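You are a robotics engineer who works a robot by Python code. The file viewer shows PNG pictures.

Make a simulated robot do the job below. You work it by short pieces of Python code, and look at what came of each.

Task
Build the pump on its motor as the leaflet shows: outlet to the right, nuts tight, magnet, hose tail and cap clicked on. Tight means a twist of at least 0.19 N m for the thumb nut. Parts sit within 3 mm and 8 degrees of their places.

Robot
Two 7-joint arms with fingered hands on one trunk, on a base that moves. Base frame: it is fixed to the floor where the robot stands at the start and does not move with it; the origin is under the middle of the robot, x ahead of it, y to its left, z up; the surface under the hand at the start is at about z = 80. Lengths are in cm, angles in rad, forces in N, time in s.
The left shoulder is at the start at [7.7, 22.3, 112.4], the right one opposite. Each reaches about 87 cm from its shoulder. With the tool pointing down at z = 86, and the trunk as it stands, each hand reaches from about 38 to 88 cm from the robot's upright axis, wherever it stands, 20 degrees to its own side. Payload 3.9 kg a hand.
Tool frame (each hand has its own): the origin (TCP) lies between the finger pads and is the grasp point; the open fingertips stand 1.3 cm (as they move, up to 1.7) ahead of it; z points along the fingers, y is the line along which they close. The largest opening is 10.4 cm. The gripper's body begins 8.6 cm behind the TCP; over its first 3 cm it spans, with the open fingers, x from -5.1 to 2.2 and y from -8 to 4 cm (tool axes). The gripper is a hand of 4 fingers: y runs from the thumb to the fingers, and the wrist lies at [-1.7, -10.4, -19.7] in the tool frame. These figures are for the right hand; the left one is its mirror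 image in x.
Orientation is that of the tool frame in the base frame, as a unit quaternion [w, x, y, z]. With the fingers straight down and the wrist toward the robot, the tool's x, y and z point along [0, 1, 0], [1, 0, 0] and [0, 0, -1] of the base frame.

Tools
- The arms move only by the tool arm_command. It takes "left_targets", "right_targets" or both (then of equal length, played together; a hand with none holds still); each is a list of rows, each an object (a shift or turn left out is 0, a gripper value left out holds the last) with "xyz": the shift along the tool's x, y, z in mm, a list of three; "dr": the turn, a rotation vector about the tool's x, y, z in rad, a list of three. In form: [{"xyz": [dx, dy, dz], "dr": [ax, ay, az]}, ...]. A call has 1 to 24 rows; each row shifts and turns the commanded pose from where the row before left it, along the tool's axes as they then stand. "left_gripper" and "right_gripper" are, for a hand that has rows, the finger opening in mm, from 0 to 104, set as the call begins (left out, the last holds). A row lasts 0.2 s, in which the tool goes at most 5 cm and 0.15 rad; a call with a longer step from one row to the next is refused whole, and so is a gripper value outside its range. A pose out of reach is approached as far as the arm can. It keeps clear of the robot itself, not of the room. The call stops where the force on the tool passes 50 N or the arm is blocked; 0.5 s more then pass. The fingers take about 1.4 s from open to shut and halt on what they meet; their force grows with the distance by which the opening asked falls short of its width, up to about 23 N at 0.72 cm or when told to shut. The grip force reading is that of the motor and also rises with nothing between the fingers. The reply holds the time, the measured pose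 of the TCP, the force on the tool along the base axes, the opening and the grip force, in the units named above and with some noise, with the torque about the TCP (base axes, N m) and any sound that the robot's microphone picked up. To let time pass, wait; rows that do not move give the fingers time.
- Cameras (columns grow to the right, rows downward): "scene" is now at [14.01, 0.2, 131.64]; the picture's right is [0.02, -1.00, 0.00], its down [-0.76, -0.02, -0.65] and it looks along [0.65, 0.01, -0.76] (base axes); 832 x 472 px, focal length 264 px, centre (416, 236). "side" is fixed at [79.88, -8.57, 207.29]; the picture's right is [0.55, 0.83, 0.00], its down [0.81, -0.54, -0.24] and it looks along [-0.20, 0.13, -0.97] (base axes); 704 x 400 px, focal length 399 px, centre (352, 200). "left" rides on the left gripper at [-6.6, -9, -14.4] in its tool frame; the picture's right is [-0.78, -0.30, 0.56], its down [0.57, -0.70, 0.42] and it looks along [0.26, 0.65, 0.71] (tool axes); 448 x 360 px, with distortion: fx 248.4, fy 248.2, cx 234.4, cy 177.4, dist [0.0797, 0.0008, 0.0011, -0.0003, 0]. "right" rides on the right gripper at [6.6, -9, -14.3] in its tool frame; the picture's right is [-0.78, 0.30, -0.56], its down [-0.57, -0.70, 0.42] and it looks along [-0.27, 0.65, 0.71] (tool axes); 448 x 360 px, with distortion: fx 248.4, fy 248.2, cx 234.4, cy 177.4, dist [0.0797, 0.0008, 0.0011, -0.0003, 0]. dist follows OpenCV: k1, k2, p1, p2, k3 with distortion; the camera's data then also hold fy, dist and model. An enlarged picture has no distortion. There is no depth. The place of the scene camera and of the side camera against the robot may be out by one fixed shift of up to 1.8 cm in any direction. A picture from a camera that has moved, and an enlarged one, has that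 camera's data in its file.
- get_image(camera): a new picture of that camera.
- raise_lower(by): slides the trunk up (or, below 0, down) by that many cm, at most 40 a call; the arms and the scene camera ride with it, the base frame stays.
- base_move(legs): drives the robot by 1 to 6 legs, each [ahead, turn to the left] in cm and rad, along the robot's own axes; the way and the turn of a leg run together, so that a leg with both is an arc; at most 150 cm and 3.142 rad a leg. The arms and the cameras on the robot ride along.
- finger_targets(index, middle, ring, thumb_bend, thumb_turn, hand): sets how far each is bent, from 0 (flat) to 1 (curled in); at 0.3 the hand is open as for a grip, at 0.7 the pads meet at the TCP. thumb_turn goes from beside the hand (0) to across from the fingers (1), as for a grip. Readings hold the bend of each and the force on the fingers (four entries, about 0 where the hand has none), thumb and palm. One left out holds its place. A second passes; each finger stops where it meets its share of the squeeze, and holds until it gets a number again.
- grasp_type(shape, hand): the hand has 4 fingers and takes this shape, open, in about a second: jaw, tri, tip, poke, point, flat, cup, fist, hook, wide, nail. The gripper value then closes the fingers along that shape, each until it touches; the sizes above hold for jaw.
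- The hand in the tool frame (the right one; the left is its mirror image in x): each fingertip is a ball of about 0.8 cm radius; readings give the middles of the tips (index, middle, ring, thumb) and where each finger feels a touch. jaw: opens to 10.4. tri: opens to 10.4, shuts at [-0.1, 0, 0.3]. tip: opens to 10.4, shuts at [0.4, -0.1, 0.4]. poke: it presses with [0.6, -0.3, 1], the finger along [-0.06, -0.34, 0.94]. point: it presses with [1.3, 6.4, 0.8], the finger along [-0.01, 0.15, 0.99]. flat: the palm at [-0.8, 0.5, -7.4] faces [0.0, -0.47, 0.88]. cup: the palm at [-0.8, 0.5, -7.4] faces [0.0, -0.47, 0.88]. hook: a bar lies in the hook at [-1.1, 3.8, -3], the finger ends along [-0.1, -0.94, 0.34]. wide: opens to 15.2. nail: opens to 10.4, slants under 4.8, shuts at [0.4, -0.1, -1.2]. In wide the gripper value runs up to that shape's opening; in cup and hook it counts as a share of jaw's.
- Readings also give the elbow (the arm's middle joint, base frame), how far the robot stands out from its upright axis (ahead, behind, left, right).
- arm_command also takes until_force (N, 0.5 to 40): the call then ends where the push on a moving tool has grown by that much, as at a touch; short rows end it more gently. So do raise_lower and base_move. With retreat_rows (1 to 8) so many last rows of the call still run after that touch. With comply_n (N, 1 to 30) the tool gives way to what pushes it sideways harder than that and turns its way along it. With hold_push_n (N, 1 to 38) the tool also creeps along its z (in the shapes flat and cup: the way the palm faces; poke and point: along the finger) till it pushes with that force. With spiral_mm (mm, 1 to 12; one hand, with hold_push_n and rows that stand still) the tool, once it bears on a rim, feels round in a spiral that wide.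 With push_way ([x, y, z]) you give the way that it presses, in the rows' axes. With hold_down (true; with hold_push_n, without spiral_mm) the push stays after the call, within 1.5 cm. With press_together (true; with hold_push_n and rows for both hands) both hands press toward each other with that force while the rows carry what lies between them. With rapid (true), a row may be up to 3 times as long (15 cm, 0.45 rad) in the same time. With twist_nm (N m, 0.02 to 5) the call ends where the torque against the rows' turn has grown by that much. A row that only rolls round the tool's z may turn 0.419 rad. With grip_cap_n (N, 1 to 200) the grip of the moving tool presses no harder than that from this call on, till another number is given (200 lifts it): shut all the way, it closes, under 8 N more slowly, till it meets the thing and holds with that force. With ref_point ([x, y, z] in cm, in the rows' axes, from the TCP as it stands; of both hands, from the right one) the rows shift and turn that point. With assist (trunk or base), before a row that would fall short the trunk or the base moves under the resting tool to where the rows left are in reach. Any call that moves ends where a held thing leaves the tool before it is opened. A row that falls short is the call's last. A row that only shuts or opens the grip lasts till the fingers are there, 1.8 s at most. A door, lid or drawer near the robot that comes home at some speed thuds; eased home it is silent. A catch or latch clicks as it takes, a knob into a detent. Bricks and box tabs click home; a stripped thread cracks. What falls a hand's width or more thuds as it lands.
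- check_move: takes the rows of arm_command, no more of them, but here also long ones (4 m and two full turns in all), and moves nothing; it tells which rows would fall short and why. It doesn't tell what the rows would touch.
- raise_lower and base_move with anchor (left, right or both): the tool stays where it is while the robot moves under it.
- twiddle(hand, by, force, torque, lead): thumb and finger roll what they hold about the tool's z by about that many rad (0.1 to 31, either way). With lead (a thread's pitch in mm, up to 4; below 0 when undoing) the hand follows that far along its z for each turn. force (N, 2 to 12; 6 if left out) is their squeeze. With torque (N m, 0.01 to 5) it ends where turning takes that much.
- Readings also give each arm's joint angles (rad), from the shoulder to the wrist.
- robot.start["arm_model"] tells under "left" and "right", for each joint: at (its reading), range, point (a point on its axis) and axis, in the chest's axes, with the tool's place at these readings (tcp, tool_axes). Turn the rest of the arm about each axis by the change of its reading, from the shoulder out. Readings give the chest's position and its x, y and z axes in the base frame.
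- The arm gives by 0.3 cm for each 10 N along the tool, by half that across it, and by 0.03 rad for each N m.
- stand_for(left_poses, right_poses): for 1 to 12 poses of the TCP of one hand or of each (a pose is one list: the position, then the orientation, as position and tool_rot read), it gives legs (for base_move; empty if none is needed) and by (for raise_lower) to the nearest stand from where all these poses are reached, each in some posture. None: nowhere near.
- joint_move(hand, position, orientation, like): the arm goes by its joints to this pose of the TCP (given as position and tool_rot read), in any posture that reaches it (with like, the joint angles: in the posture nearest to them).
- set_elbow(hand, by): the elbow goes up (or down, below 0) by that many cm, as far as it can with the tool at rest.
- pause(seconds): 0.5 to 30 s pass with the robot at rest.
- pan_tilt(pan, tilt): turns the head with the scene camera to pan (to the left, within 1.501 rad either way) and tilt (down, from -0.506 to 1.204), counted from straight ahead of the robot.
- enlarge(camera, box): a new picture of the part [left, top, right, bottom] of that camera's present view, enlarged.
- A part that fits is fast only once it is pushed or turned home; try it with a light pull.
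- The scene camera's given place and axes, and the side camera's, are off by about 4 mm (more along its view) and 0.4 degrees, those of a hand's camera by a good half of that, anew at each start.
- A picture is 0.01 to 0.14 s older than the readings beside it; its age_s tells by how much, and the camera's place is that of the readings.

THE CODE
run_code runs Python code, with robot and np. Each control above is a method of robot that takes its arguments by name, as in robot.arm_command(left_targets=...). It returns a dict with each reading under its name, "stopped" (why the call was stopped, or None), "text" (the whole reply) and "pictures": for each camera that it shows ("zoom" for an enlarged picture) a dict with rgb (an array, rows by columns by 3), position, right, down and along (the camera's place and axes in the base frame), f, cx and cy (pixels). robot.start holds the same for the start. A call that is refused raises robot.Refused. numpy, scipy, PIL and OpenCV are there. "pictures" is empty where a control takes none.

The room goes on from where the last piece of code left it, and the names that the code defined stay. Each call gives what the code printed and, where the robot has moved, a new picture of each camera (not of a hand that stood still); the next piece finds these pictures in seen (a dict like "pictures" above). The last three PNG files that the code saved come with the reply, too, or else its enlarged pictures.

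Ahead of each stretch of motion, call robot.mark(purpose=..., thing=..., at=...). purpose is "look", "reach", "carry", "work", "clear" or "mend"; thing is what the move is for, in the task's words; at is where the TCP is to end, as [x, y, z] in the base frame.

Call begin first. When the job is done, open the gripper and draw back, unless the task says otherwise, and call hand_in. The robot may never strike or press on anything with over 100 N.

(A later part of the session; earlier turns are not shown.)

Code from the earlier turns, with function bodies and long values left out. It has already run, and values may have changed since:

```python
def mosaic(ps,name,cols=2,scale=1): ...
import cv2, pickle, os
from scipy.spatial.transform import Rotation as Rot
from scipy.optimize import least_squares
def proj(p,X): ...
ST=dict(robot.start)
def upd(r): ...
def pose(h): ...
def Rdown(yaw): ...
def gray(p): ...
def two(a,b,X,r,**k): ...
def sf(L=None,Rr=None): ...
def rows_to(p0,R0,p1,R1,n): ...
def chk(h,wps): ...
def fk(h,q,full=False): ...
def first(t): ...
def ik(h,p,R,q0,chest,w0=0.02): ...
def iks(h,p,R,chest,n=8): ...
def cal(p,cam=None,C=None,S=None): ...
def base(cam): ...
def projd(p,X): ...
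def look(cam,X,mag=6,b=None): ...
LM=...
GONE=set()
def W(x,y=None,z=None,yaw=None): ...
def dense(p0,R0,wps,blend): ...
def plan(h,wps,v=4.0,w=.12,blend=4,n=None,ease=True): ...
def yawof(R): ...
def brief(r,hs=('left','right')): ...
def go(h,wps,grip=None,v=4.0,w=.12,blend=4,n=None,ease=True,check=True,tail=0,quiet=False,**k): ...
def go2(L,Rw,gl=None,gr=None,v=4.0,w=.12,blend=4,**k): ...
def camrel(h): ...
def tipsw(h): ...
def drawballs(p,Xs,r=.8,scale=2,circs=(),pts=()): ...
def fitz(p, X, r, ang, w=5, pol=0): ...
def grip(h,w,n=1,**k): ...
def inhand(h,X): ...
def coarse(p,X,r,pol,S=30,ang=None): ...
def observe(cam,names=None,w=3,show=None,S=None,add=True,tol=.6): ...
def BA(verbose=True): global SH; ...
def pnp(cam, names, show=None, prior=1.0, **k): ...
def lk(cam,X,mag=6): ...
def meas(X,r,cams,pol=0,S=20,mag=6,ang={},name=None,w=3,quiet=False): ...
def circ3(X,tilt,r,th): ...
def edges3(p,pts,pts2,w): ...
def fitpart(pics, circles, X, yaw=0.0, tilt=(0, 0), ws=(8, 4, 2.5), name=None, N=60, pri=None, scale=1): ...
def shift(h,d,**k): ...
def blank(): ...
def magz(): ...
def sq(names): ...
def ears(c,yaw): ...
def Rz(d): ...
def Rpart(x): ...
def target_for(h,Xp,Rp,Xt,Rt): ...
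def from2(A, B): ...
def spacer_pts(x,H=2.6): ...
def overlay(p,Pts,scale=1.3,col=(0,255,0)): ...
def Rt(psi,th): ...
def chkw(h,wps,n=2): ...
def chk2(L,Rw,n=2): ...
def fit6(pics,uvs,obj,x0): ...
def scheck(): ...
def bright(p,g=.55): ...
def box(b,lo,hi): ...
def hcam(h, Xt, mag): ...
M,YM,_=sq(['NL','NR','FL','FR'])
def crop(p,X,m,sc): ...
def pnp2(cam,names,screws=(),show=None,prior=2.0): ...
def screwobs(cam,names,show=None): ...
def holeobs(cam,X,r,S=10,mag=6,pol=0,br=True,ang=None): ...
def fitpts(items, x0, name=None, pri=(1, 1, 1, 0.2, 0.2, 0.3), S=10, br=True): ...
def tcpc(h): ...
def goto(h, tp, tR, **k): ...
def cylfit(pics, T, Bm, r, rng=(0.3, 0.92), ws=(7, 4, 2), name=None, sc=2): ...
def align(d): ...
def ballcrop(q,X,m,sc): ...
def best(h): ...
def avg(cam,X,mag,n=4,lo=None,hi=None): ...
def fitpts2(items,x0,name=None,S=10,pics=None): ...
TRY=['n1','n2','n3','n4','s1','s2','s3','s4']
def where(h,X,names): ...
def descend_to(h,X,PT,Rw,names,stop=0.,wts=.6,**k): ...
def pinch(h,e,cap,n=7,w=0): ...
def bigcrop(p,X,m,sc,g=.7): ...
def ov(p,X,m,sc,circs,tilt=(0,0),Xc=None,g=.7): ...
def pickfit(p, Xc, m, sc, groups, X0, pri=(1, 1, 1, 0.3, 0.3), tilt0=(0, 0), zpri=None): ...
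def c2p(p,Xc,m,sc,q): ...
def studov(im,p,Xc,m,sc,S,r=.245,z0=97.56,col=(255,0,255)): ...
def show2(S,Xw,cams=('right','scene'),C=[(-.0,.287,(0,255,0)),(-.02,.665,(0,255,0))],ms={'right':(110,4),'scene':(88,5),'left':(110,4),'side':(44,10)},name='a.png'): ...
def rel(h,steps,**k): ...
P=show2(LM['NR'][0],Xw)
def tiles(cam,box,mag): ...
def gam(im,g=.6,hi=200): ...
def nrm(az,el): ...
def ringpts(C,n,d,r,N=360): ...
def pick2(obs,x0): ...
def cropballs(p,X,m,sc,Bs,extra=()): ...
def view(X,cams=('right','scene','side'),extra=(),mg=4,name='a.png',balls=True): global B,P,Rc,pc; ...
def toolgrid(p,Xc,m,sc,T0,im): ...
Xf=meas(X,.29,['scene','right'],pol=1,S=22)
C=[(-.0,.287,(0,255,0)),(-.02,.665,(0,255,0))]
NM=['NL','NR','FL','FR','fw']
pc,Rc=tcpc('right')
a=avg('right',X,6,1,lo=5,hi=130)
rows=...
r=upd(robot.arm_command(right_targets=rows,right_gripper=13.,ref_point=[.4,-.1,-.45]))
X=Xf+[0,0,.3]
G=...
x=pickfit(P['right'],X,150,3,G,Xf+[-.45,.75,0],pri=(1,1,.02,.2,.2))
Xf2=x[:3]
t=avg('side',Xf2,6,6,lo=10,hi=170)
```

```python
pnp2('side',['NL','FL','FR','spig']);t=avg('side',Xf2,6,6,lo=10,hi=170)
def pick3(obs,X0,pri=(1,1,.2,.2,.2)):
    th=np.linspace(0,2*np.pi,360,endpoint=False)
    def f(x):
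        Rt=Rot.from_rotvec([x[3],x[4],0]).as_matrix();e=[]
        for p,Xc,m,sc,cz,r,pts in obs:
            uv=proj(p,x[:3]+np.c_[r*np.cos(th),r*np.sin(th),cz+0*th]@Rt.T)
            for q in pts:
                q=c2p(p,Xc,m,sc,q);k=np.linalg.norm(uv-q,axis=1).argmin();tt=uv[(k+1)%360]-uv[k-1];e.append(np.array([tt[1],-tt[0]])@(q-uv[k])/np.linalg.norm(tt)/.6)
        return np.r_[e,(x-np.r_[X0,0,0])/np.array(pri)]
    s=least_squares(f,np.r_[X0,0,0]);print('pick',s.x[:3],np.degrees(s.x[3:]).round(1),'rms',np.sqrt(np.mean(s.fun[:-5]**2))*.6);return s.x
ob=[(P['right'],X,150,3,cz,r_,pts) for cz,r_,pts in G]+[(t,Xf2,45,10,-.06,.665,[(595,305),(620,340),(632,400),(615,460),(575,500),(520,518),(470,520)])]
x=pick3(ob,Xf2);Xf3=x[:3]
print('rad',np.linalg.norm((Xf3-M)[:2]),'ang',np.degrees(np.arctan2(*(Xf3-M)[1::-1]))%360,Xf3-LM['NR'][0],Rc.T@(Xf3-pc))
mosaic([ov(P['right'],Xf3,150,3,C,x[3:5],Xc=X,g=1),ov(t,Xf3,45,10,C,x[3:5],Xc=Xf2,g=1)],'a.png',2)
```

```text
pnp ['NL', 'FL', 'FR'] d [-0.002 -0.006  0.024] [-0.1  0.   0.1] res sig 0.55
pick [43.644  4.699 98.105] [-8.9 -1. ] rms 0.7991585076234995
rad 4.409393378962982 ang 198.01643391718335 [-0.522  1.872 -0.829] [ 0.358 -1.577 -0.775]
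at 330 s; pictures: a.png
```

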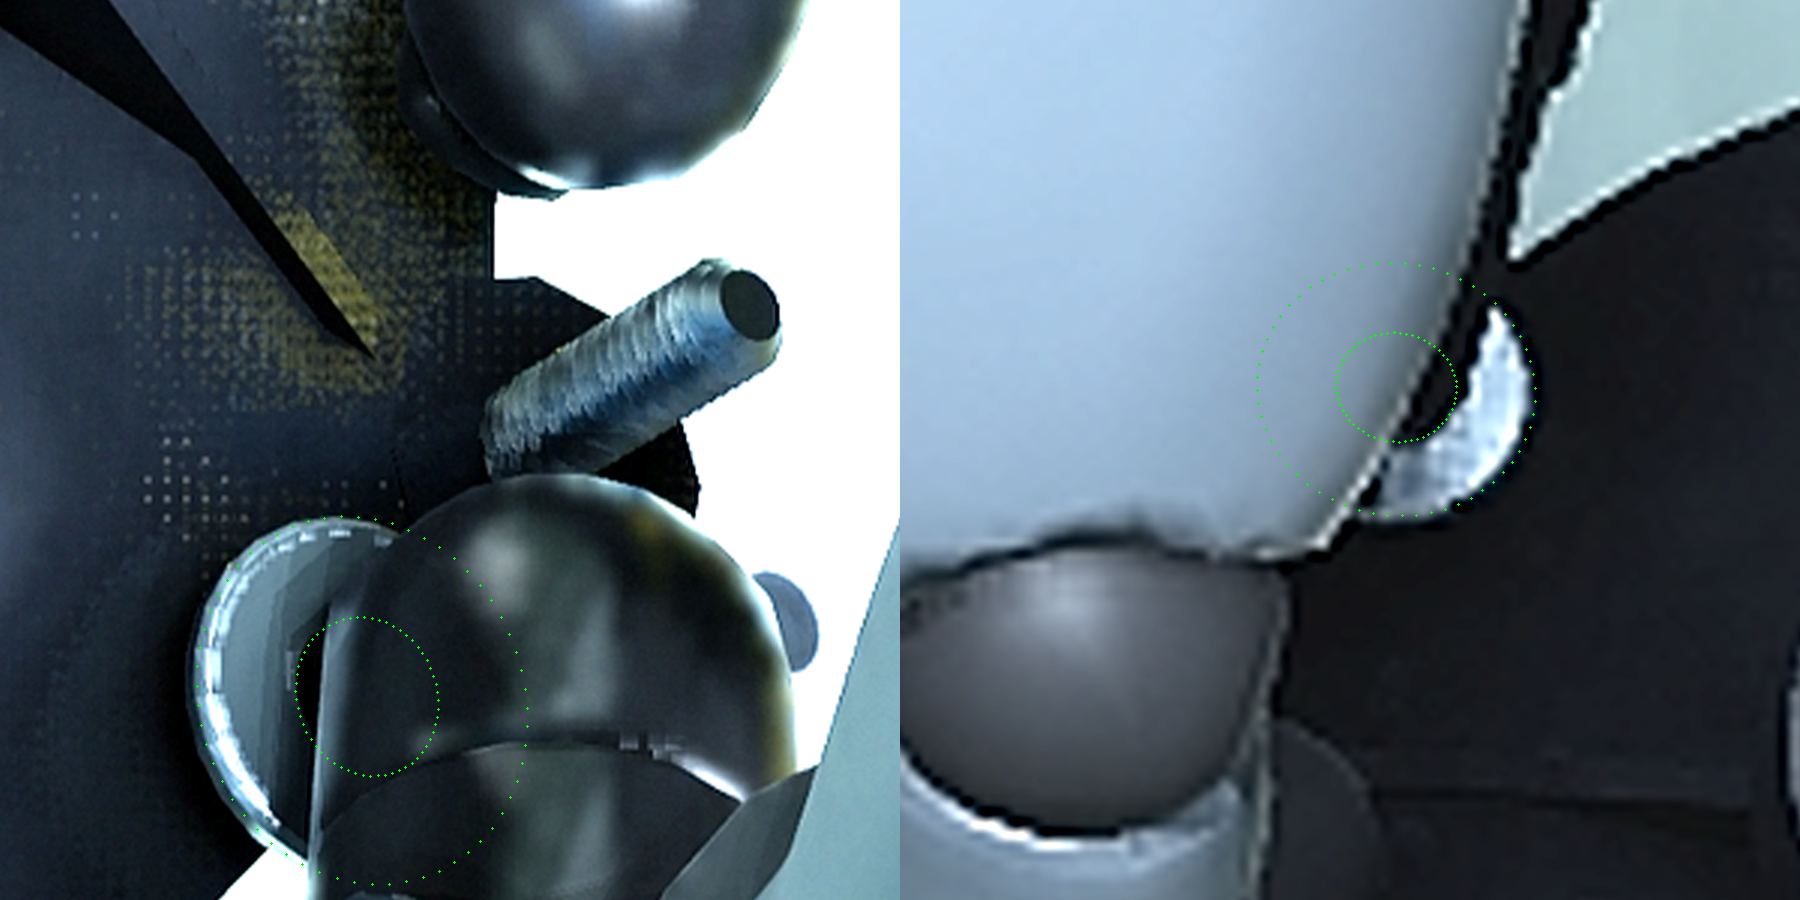

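```python
WN=Rc.T@(Xf3-pc);RWN=Rc.T@Rot.from_rotvec([x[3],x[4],0]).as_matrix()
robot.mark(purpose='mend',thing='steel washer',at=[44.2,3.3,99.2])
r=rel('right',[[0,0,.2],[0,0,.35],[0,0,.45],[0,0,.45],[0,0,.3]])
pnp2('right',['NL','NR','FL','FR']);pc,Rc=tcpc('right');Xs=pc+Rc@WN
view(Xs,extra=[ringpts(Xs,(Rc@RWN)[:,2],0,.66,50)],mg=6,cams=('right','scene'))
```

```text
t 331.5 stopped None ["right joints allow a turn about the tool's z of: [0.698, -5.585]"] chest [0.06, 0.13, 112.58]
right [44.2   3.18 99.17] yaw -55.80 z-ax [ 0.046 -0.049] F [0.0, 0.2, -0.1] M [-0.01, -0.01, 0.02] w 1.28 gf 0.1 [0.0, 0.0, 0.0, 0.0, 0.0, 0.1]
   tips [[0.79, 1.3, -1.21], [-1.11, -0.36, -4.66], [-3.02, -0.66, -5.31], [-0.02, -1.64, -1.3]] bend [0.73, 0.93, 0.95, 0.5, 1.0] q [2.24, 0.52, -1.74, 2.04, 1.82, -1.65, 2.75] []
pnp ['NL'] d [-0.021 -0.058  0.012] [ 0.1 -0.   0. ] res sig 0.01
at 331 s; pictures: scene, right, side, a.png
```

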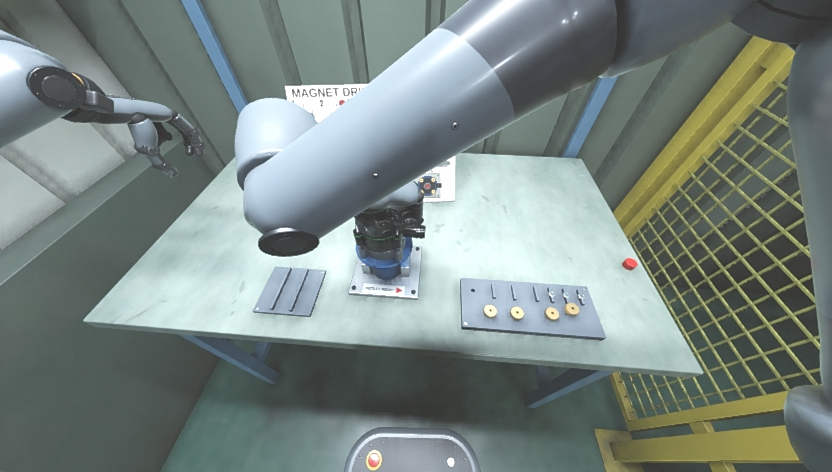

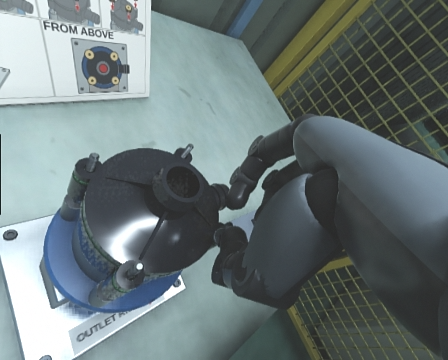

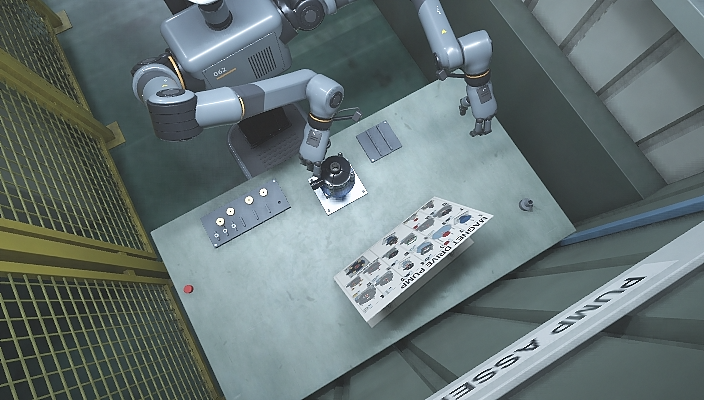

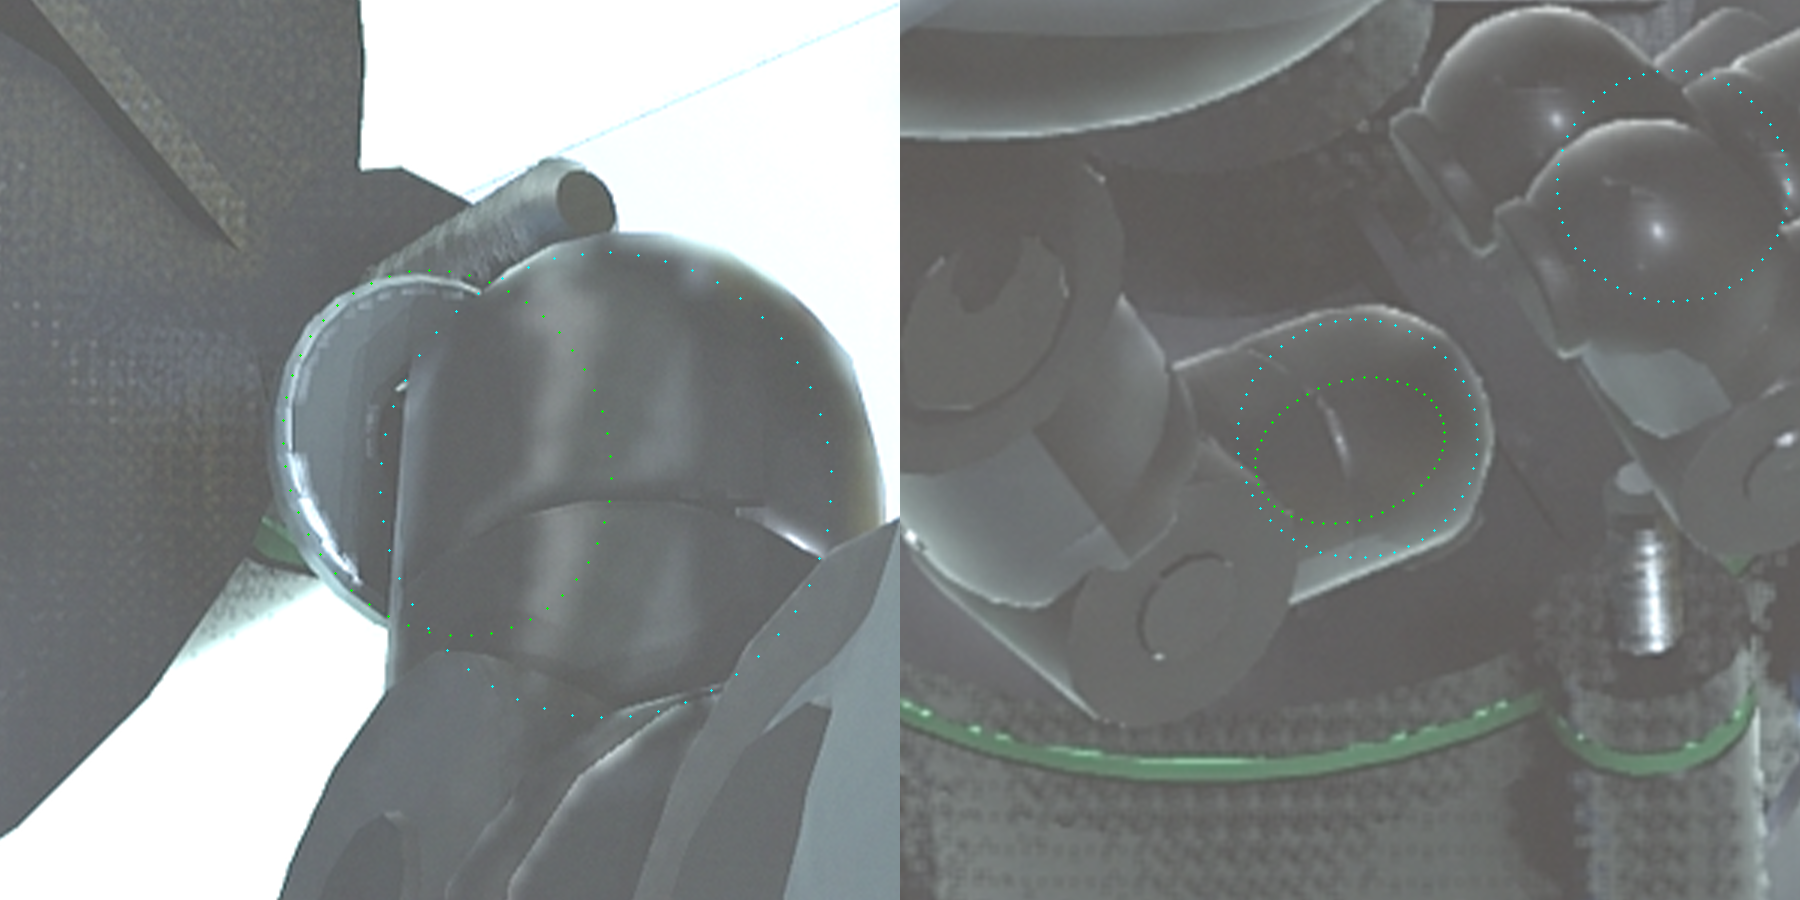

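```python
pnp2('scene',TRY);pnp2('side',TRY)
Xt=np.array([41,-21,82.5]);s=avg('scene',Xt,5,4,lo=20,hi=190);t=avg('side',Xt,6,4,lo=20,hi=190)
def plan_view(p,z,x0,x1,y0,y1,k=50):
    xs=np.arange(x1,x0,-1/k);ys=np.arange(y1,y0,-1/k);Xg,Yg=np.meshgrid(xs,ys,indexing='ij')
    uv=proj(p,np.c_[Xg.ravel(),Yg.ravel(),np.full(Xg.size,z)]).reshape(Xg.shape+(2,)).astype(np.float32)-.5
    im=cv2.remap(p['rgb'],uv[...,0],uv[...,1],cv2.INTER_CUBIC).copy()
    for x in range(int(np.ceil(x0)),int(x1)+1):
        for y in range(int(np.ceil(y0)),int(y1)+1): cv2.circle(im,(int((y1-y)*k),int((x1-x)*k)),1,(255,0,0),-1)
        cv2.putText(im,str(x),(2,int((x1-x)*k)+4),0,.4,(255,255,0),1)
    for y in range(int(np.ceil(y0)),int(y1)+1): cv2.putText(im,str(y),(int((y1-y)*k)-12,12),0,.4,(255,255,0),1)
    return im
mosaic([plan_view(s,82.57,33,46,-37,-9,60),plan_view(t,82.57,33,46,-37,-9,60)],'a.png',1)
```

```text
pnp ['n1', 'n2', 'n3', 'n4', 's2', 's3', 's4'] d [-0.004  0.005 -0.005] [ 0.  -0.1  0. ] res sig 1.05
pnp ['n1', 'n2', 'n3', 'n4', 's2', 's3', 's4'] d [ 0.004  0.001 -0.001] [ 0.   0.  -0.2] res sig 0.88
at 331 s; pictures: a.png
```

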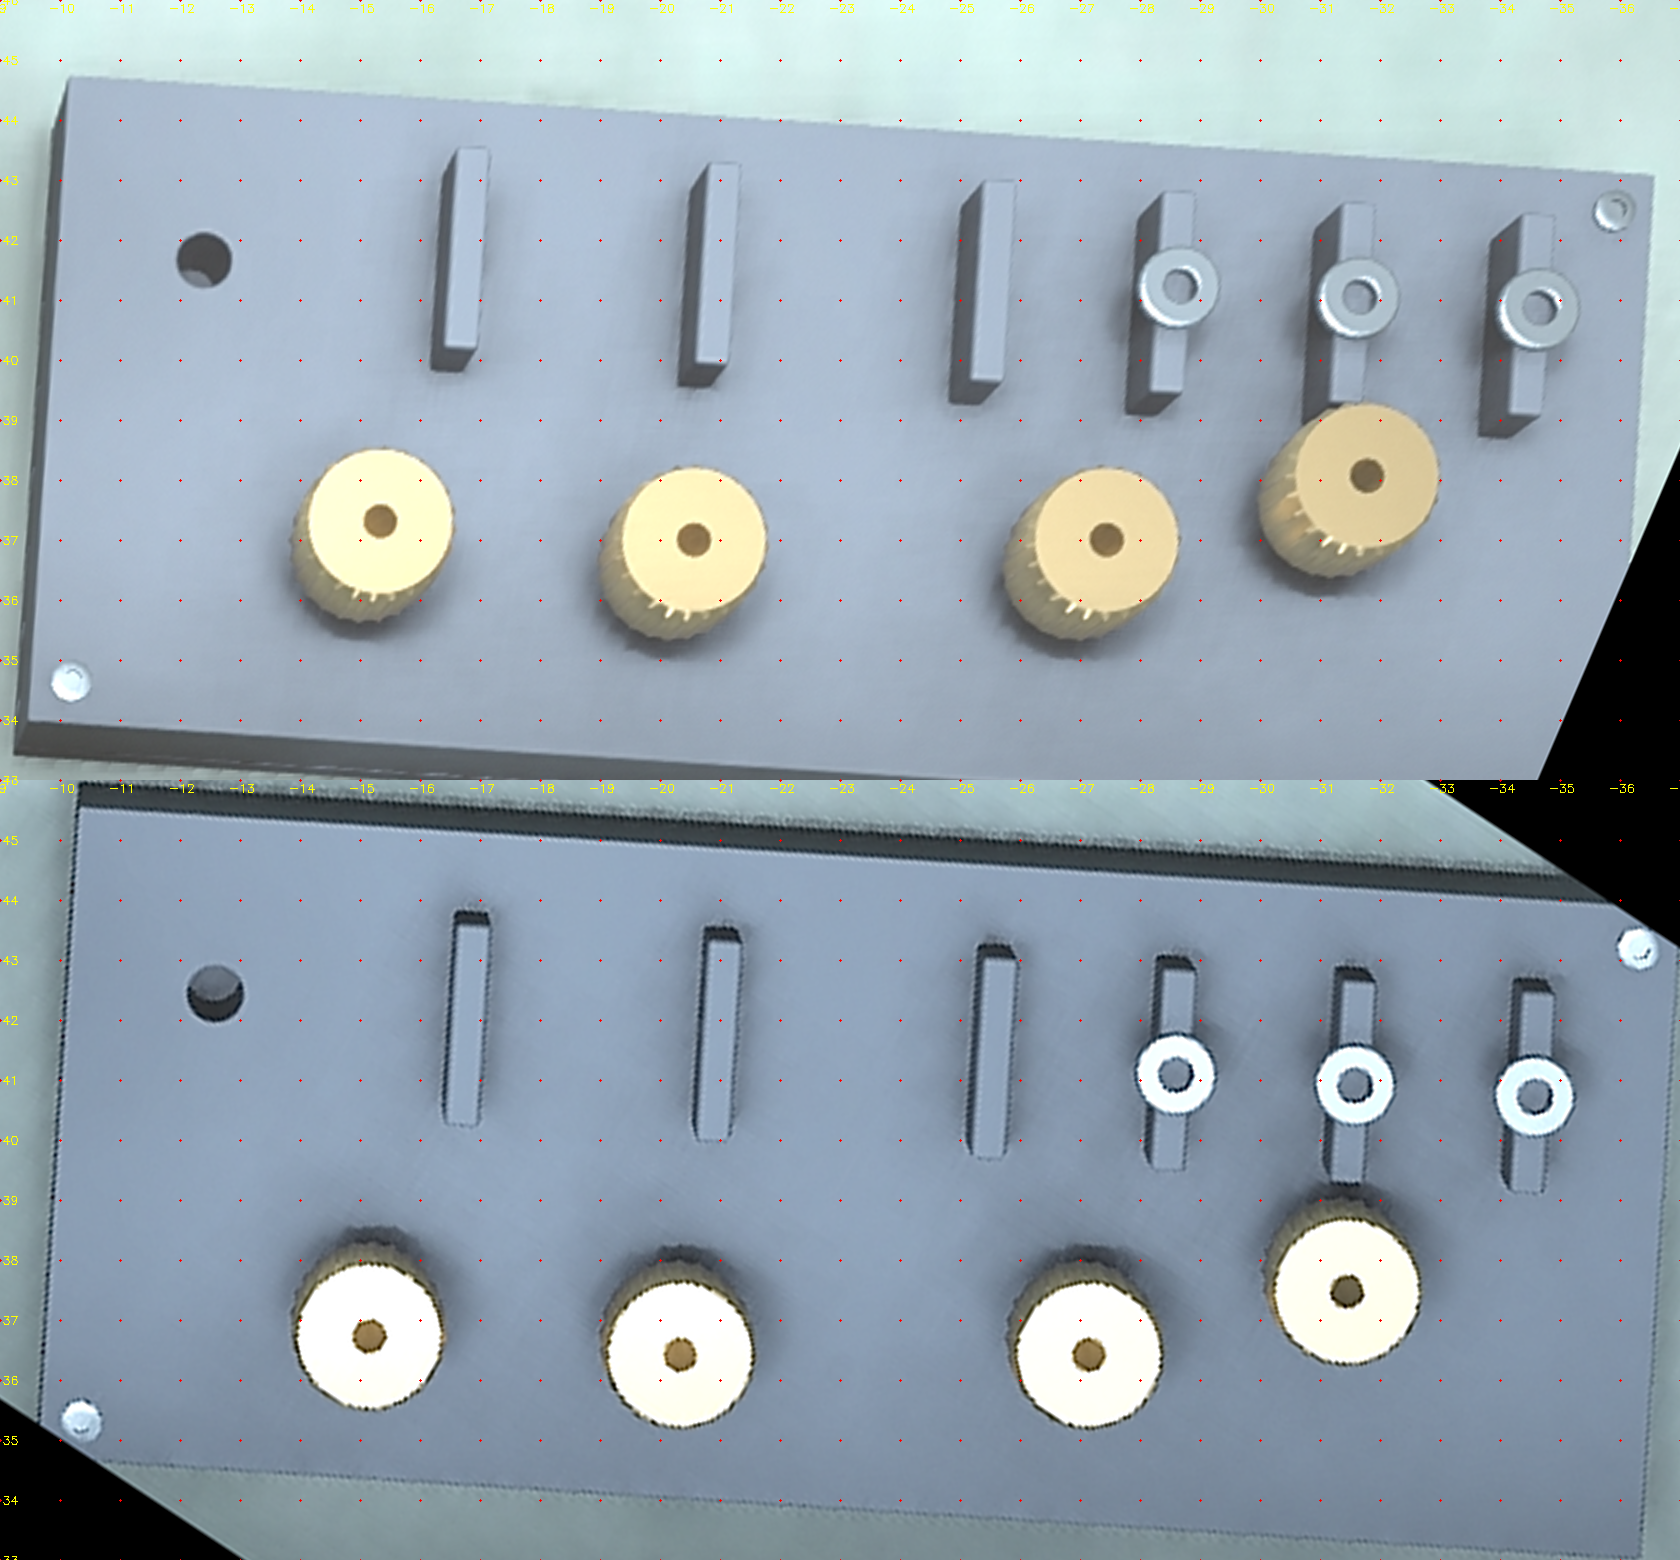

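```python
RL1=np.array([41.9,-16.78,82.58]);RL2=np.array([41.63,-20.95,82.58]);RL3=np.array([41.35,-25.55,82.58])
R4=Rdown(86.4);tp=RL1+[0,1.2,1.6]-R4@WN
p,R=pose('right')
robot.mark(purpose='mend',thing='steel washer',at=tp.tolist())
wps=[W(p+[-.3,-.3,2.4],R),W(42,-5,101.3,-20),W(41.5,-12,95,35),W(tp+[0,0,3],80),W(tp,R4)]
r=go('right',wps,v=2.0,w=.125,blend=3)
pnp2('right',TRY);pc,Rc=tcpc('right');Xs=pc+Rc@WN
view(Xs,extra=[ringpts(Xs,(Rc@RWN)[:,2],0,.66,50)],mg=6,cams=('right','scene'))
```

```text
NOT RUN: right hand would fall short: row 7, 8, 9, 10, 11, 12, 13, 14, 15, 16, 17, 18, 19, 20, 21, 22 (row 7: joint 4 at its end (1 is at the shoulder); short by 1.0 cm and 0.105 rad; another posture of the arm reaches the last pose; with assist the robot looks for a place from which the rows are in reach)
Traceback (most recent call last):
  File "code152", line 6, in <module>
    r=go('right',wps,v=2.0,w=.125,blend=3)
  File "code16", line 49, in go
    if 'every row is in reach' not in t: print('NOT RUN:',first(t)); raise RuntimeError('reach')
                                                                     ^^^^^^^^^^^^^^^^^^^^^^^^^^^
RuntimeError: reach
at 331 s; pictures: scene, side
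```

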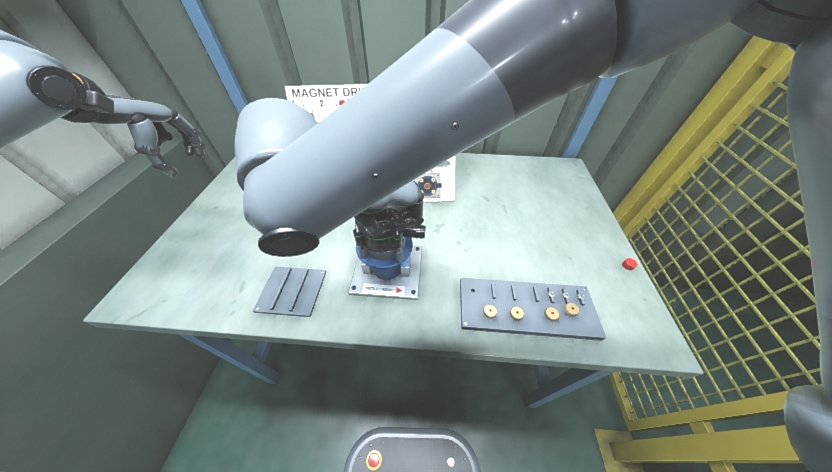

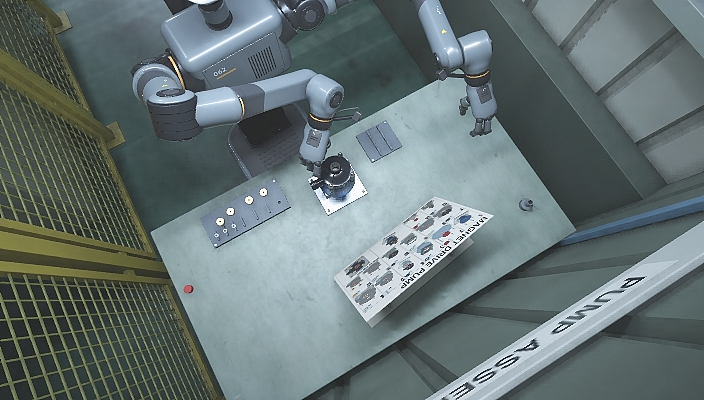

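```python
def trywp(h,wps,**k):
    rows=plan(h,wps,k.get('v',4.),k.get('w',.12),k.get('blend',4));t=robot.check_move(**{h+'_targets':rows})['text'];return len(rows),first(t)[:200]
cands=[[W(p+[0,0,2.6],R),W(49,-2,102,-25),W(51,-8,100,20),W(47,-13,93,65),W(tp+[0,0,3],84),W(tp,R4)],
[W(p+[0,0,2.6],R),W(47,0,102,-25),W(49,-5,101.5,20),W(46,-11,96,68),W(tp+[0,0,3],84),W(tp,R4)],
[W(p+[0,0,2.6],R),W(45,3,102,-20),W(46,1,102,30),W(45,-7,101,72),W(tp+[0,0,4],84),W(tp,R4)]]
for c in cands: print(trywp('right',c,v=2.2,w=.125,blend=3))
blank()
```

```text
(24, 'every row is in reach')
(24, 'every row is in reach')
(24, 'every row is in reach')
at 331 s; pictures: scene, side, z.png
```

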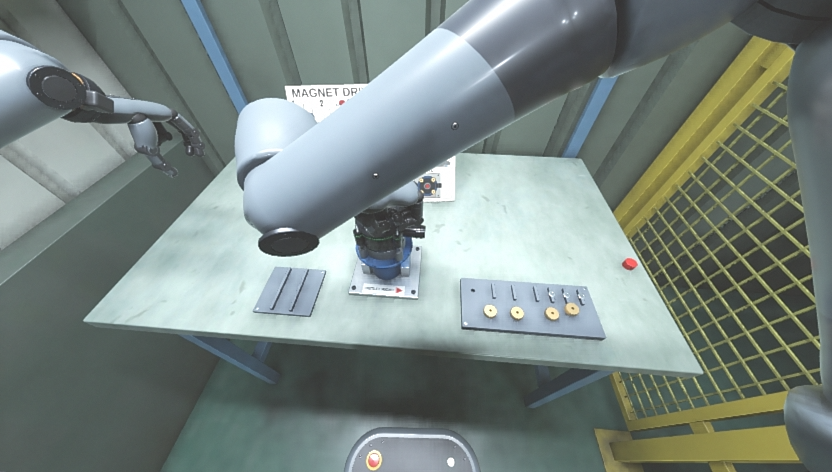

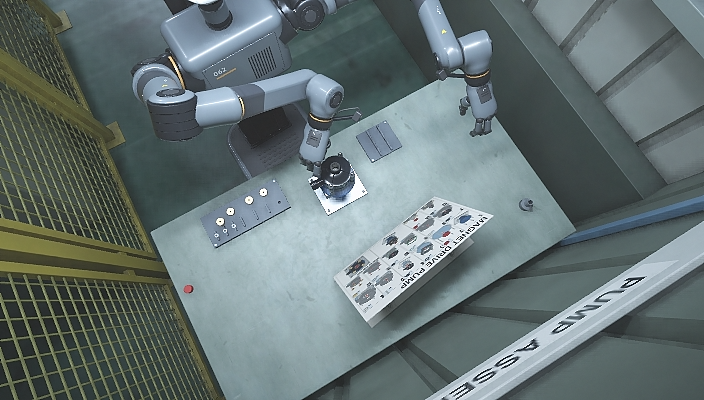

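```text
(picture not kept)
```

```python
c=cands[1]
rows=plan('right',c,2.2,.125,3);print(max(np.linalg.norm(q['dr']) for q in rows),max(np.linalg.norm(q['xyz']) for q in rows))
if max(np.linalg.norm(q['dr']) for q in rows)<.15: r=go('right',c,v=2.2,w=.125,blend=3)
else:
    r=go('right',c[:4],v=2.2,w=.125,blend=3);r=go('right',c[4:],v=2.,w=.1,blend=3)
pnp2('right',TRY);pc,Rc=tcpc('right');Xs=pc+Rc@WN
view(Xs,extra=[ringpts(Xs,(Rc@RWN)[:,2],0,.66,50)],mg=6,cams=('right','scene'))
```

```text
0.13218903116749137 23.265186868796047
t 336.6 stopped None ["right joints allow a turn about the tool's z of: [0.175, -3.142]"] chest [0.06, 0.1, 112.59]
right [ 42.45 -13.86  83.36] yaw 86.33 z-ax [-0.002 -0.004] F [0.9, -0.1, -0.1] M [0.01, -0.02, 0.01] w 1.28 gf 0.1 [0.0, 0.0, 0.0, 0.1, 0.0, 0.0]
   tips [[0.79, 1.3, -1.21], [-1.11, -0.36, -4.66], [-3.02, -0.66, -5.31], [0.05, -1.62, -1.26]] bend [0.73, 0.93, 0.95, 0.5, 1.0] q [1.63, 1.46, -1.91, 2.3, 2.03, -0.53, -0.77] []
pnp ['n1', 'n2'] d [ 0.082 -0.019 -0.096] [ 0.3 -0.1 -0.3] res sig 0.22
at 337 s; pictures: scene, right, side, a.png
```

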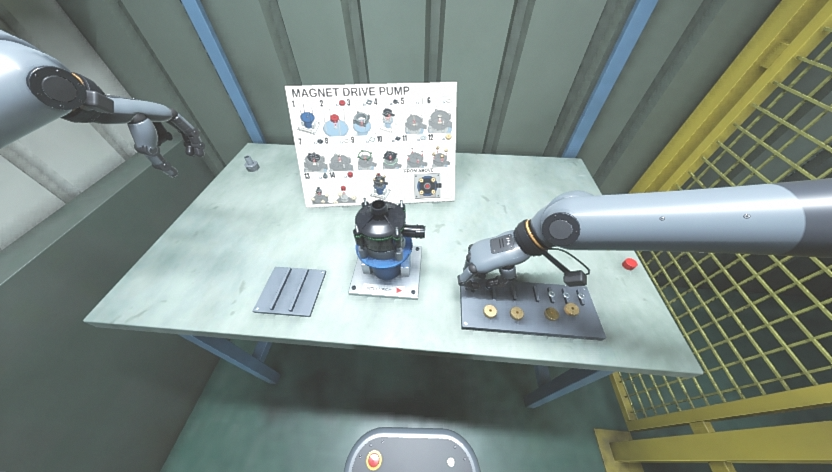

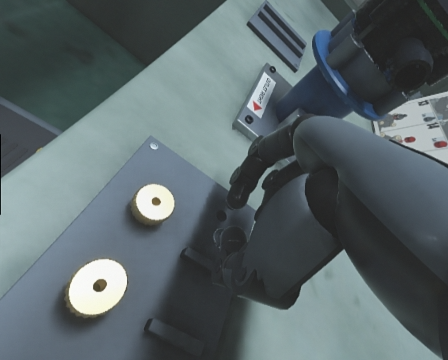

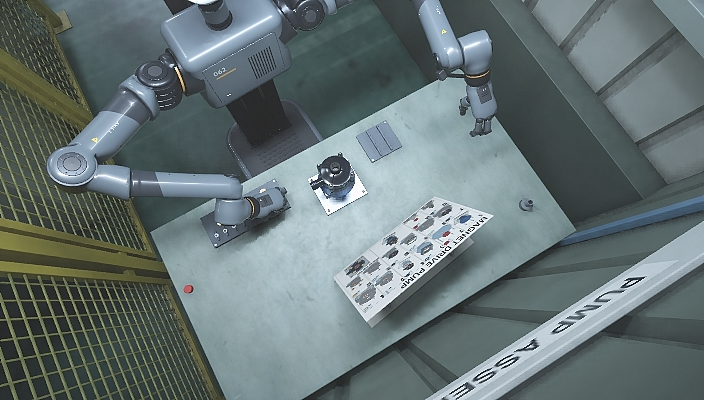

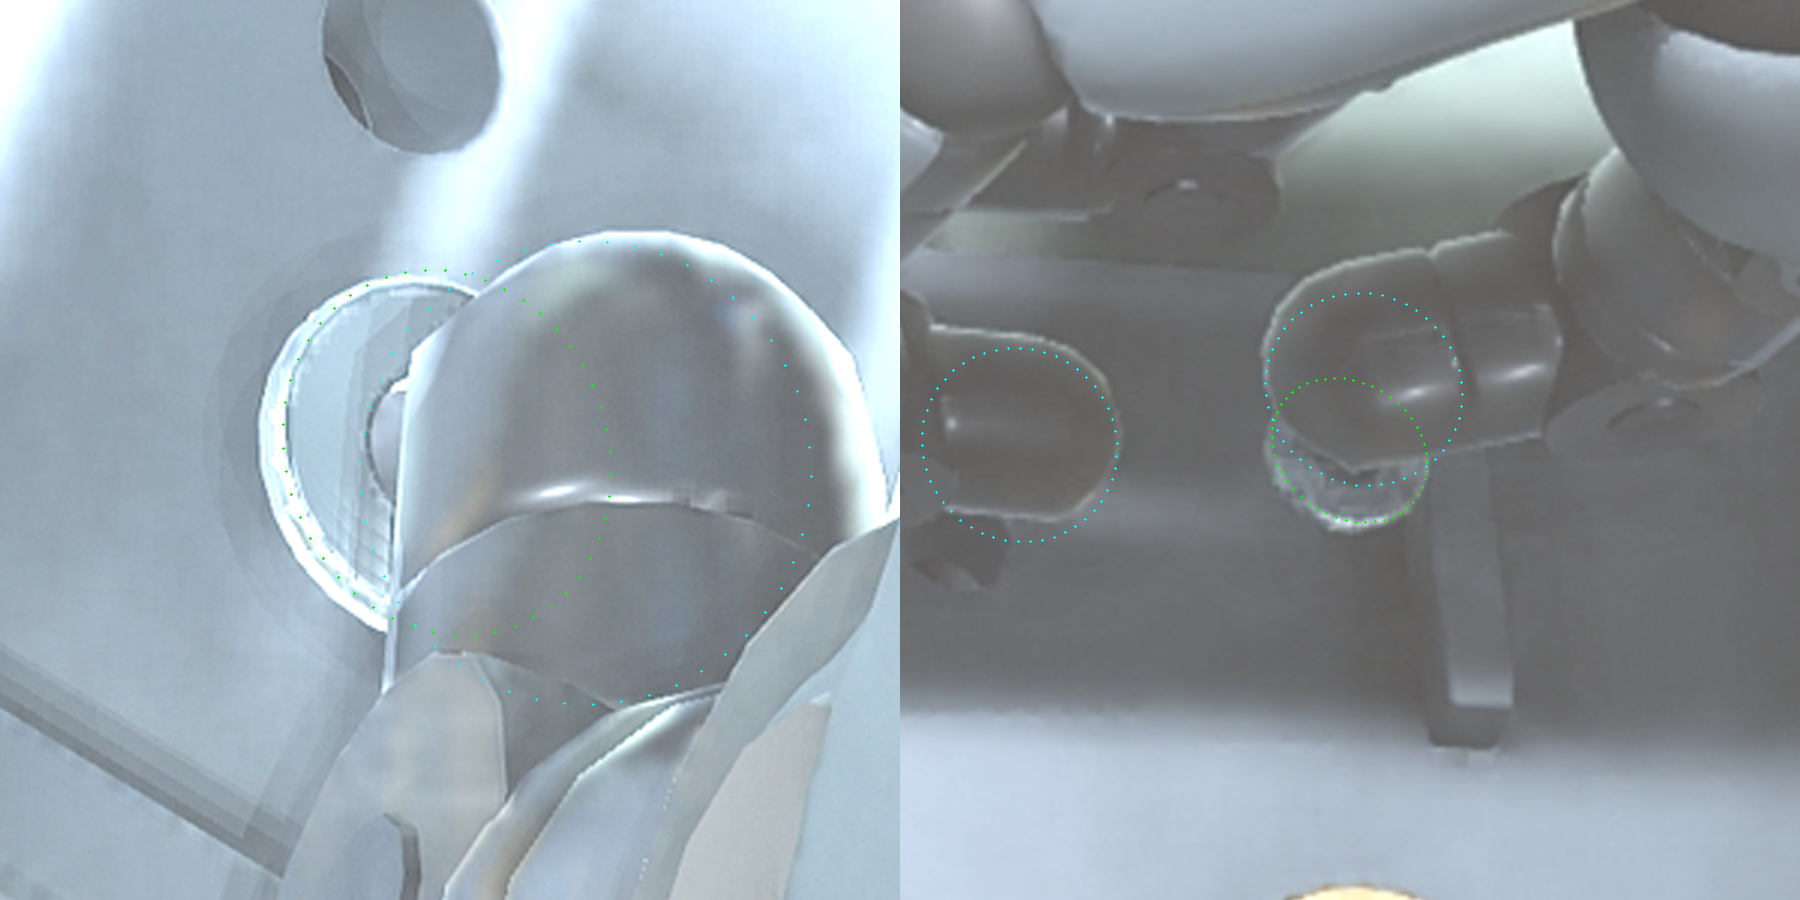

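```python
print(ST['right_elbow'],ST.get('stands out'))
sc_=900/2/112
ob=[(P['right'],Xs,150,3,-.11,.665,[(310,320),(275,370),(260,430),(263,490),(290,545),(330,595),(385,630)]),(P['right'],Xs,150,3,-.04,.665,[(480,293),(440,277),(400,277)]),
    (P['right'],Xs,150,3,-.0,.3,[(367,440),(372,410),(390,385),(372,475),(392,500)]),
    (P['scene'],Xs,112,sc_,-.11,.665,[(367,470),(385,503),(420,525),(455,531),(495,520),(520,495)]),(P['scene'],Xs,112,sc_,-.06,.665,[(365,440),(528,465)])]
x=pick3(ob,Xs,pri=(1,1,1,.3,.3));WN=Rc.T@(x[:3]-pc);RWN=Rc.T@Rot.from_rotvec([x[3],x[4],0]).as_matrix();print(WN,RWN[:,2],pose('right')[0]-pc)
mosaic([ov(P['right'],x[:3],150,3,C,x[3:5],Xc=Xs,g=1),ov(P['scene'],x[:3],112,sc_,C,x[3:5],Xc=Xs,g=1)],'a.png',2)
u=np.array([np.cos(np.radians(-3.6)),np.sin(np.radians(-3.6)),0]);E2=RL2-1.7*u
R5=Rdown(176.4);tp=E2-1.0*u+[0,0,1.2]-R5@WN
p,R=pose('right')
print(tp,trywp('right',[W(p+[-1,-2,2],130),W(tp+[0,0,1],170),W(tp,R5),W(tp+[0,0,-1.5],R5),W(tp+[1.5,0,-.5],R5)],v=2,w=.125))
```

```text
[22.81, -46.04, 122.0] [64.9, 23.5, 57.0, 53.8]
pick [ 41.76  -15.461  84.033] [ 0.  -7.8] rms 0.49616444750007616
[ 0.364 -1.564 -0.721] [ 0.137 -0.015 -0.99 ] [0.228 0.068 0.058]
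[ 37.398 -20.319  83.059] (16, 'every row is in reach')
at 337 s; pictures: scene, side, a.png
```

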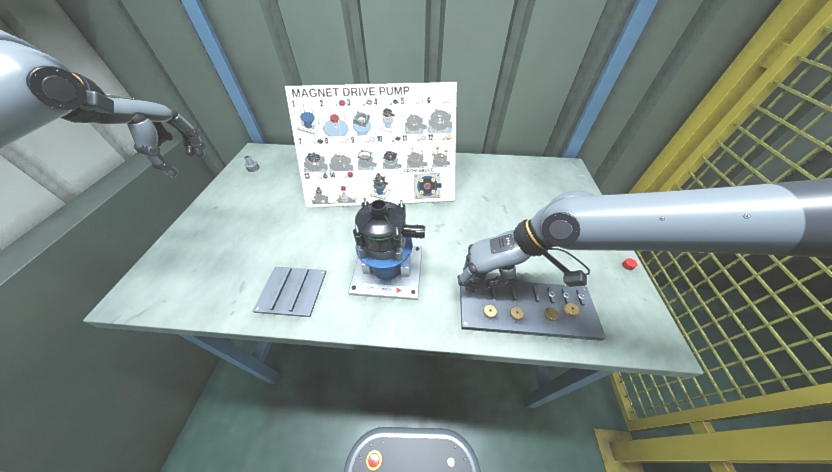

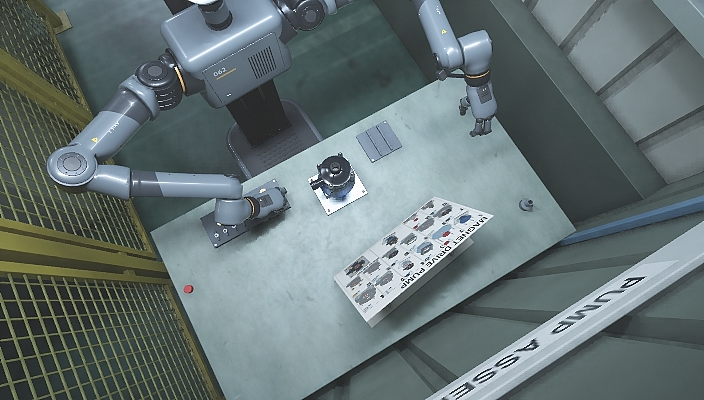

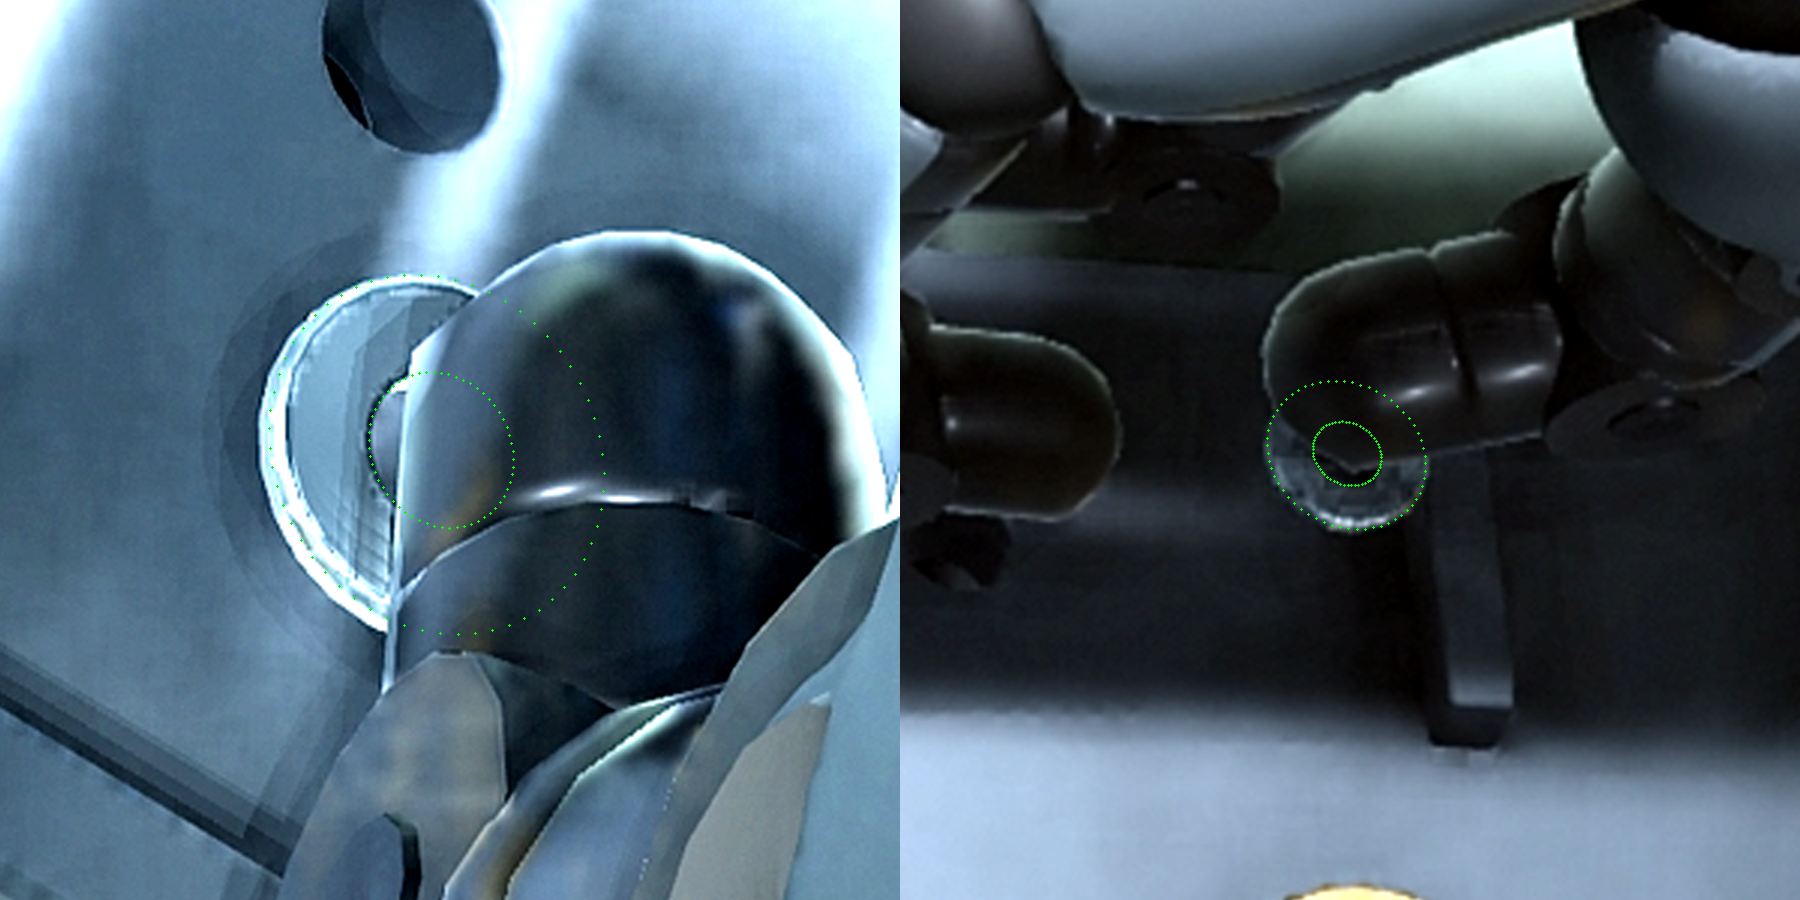

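```python
v_=np.array([-u[1],u[0],0])   # left of the rails
Wt=RL1+1.05*u+(.29+.665+.3)*v_
Xs=pc+Rc@WN;d=Wt-Xs;print(Wt,d)
robot.mark(purpose='mend',thing='steel washer',at=(pose('right')[0]+d+[0,0,-.3]).tolist())
r=rel('right',[[d[0]*.5,d[1]*.5,-.3],[d[0]*.5,d[1]*.5,-.5],[0,0,-.4]]+[[0,0,-.14]]*6,until_force=1.8)
pnp2('right',TRY);pc,Rc=tcpc('right');Xs=pc+Rc@WN;print(Xs,(Xs-RL1)@u,(Xs-RL1)@v_)
def railpts(C0):
    a=np.linspace(-1.7,1.7,40);return np.vstack([C0+np.outer(a,u)+s_*.29*v_ for s_ in(-1,1)])
view(Xs,extra=[ringpts(Xs,(Rc@RWN)[:,2],0,.66,50),railpts(RL1)],mg=6,cams=('right','scene'))
```

```text
[ 43.027 -15.593  82.58 ] [ 1.267 -0.132 -1.453]
t 339.3 stopped stopped in row 9 (right hand): the force on the tool changed by as much as was asked; the commanded pose now lies on the row's line, as far along as the tool got ["right joints allow a turn about the tool's z of: [0.175, -2.967]", "stopped in row 9 (right hand): the force on the tool changed by as much as was asked; the commanded pose now lies on the row's line, as far along as the tool got"] chest [0.02, 0.03, 112.63]
right [ 43.56 -14.02  81.67] yaw 86.33 z-ax [-0.002 -0.004] F [1.4, -1.1, 0.8] M [0.02, 0.01, 0.01] w 1.27 gf 0.0 [0.1, 0.1, 0.0, 0.1, 0.5, 0.0]
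   tips [[0.79, 1.3, -1.21], [-1.11, -0.36, -4.66], [-3.02, -0.66, -5.31], [0.12, -1.55, -1.29]] bend [0.73, 0.93, 0.95, 0.5, 1.0] q [1.6, 1.41, -1.91, 2.23, 2.05, -0.5, -0.81] [('right_touch', [None, None, None, [0.03, -2.41, -0.75]])]
pnp ['n1', 'n2'] d [-0.05  -0.123 -0.03 ] [-0.   0.   0.3] res sig 0.12
[ 42.905 -15.638  82.387] 0.9309573759917315 1.202506047249205
at 339 s; pictures: scene, right, side, a.png
```

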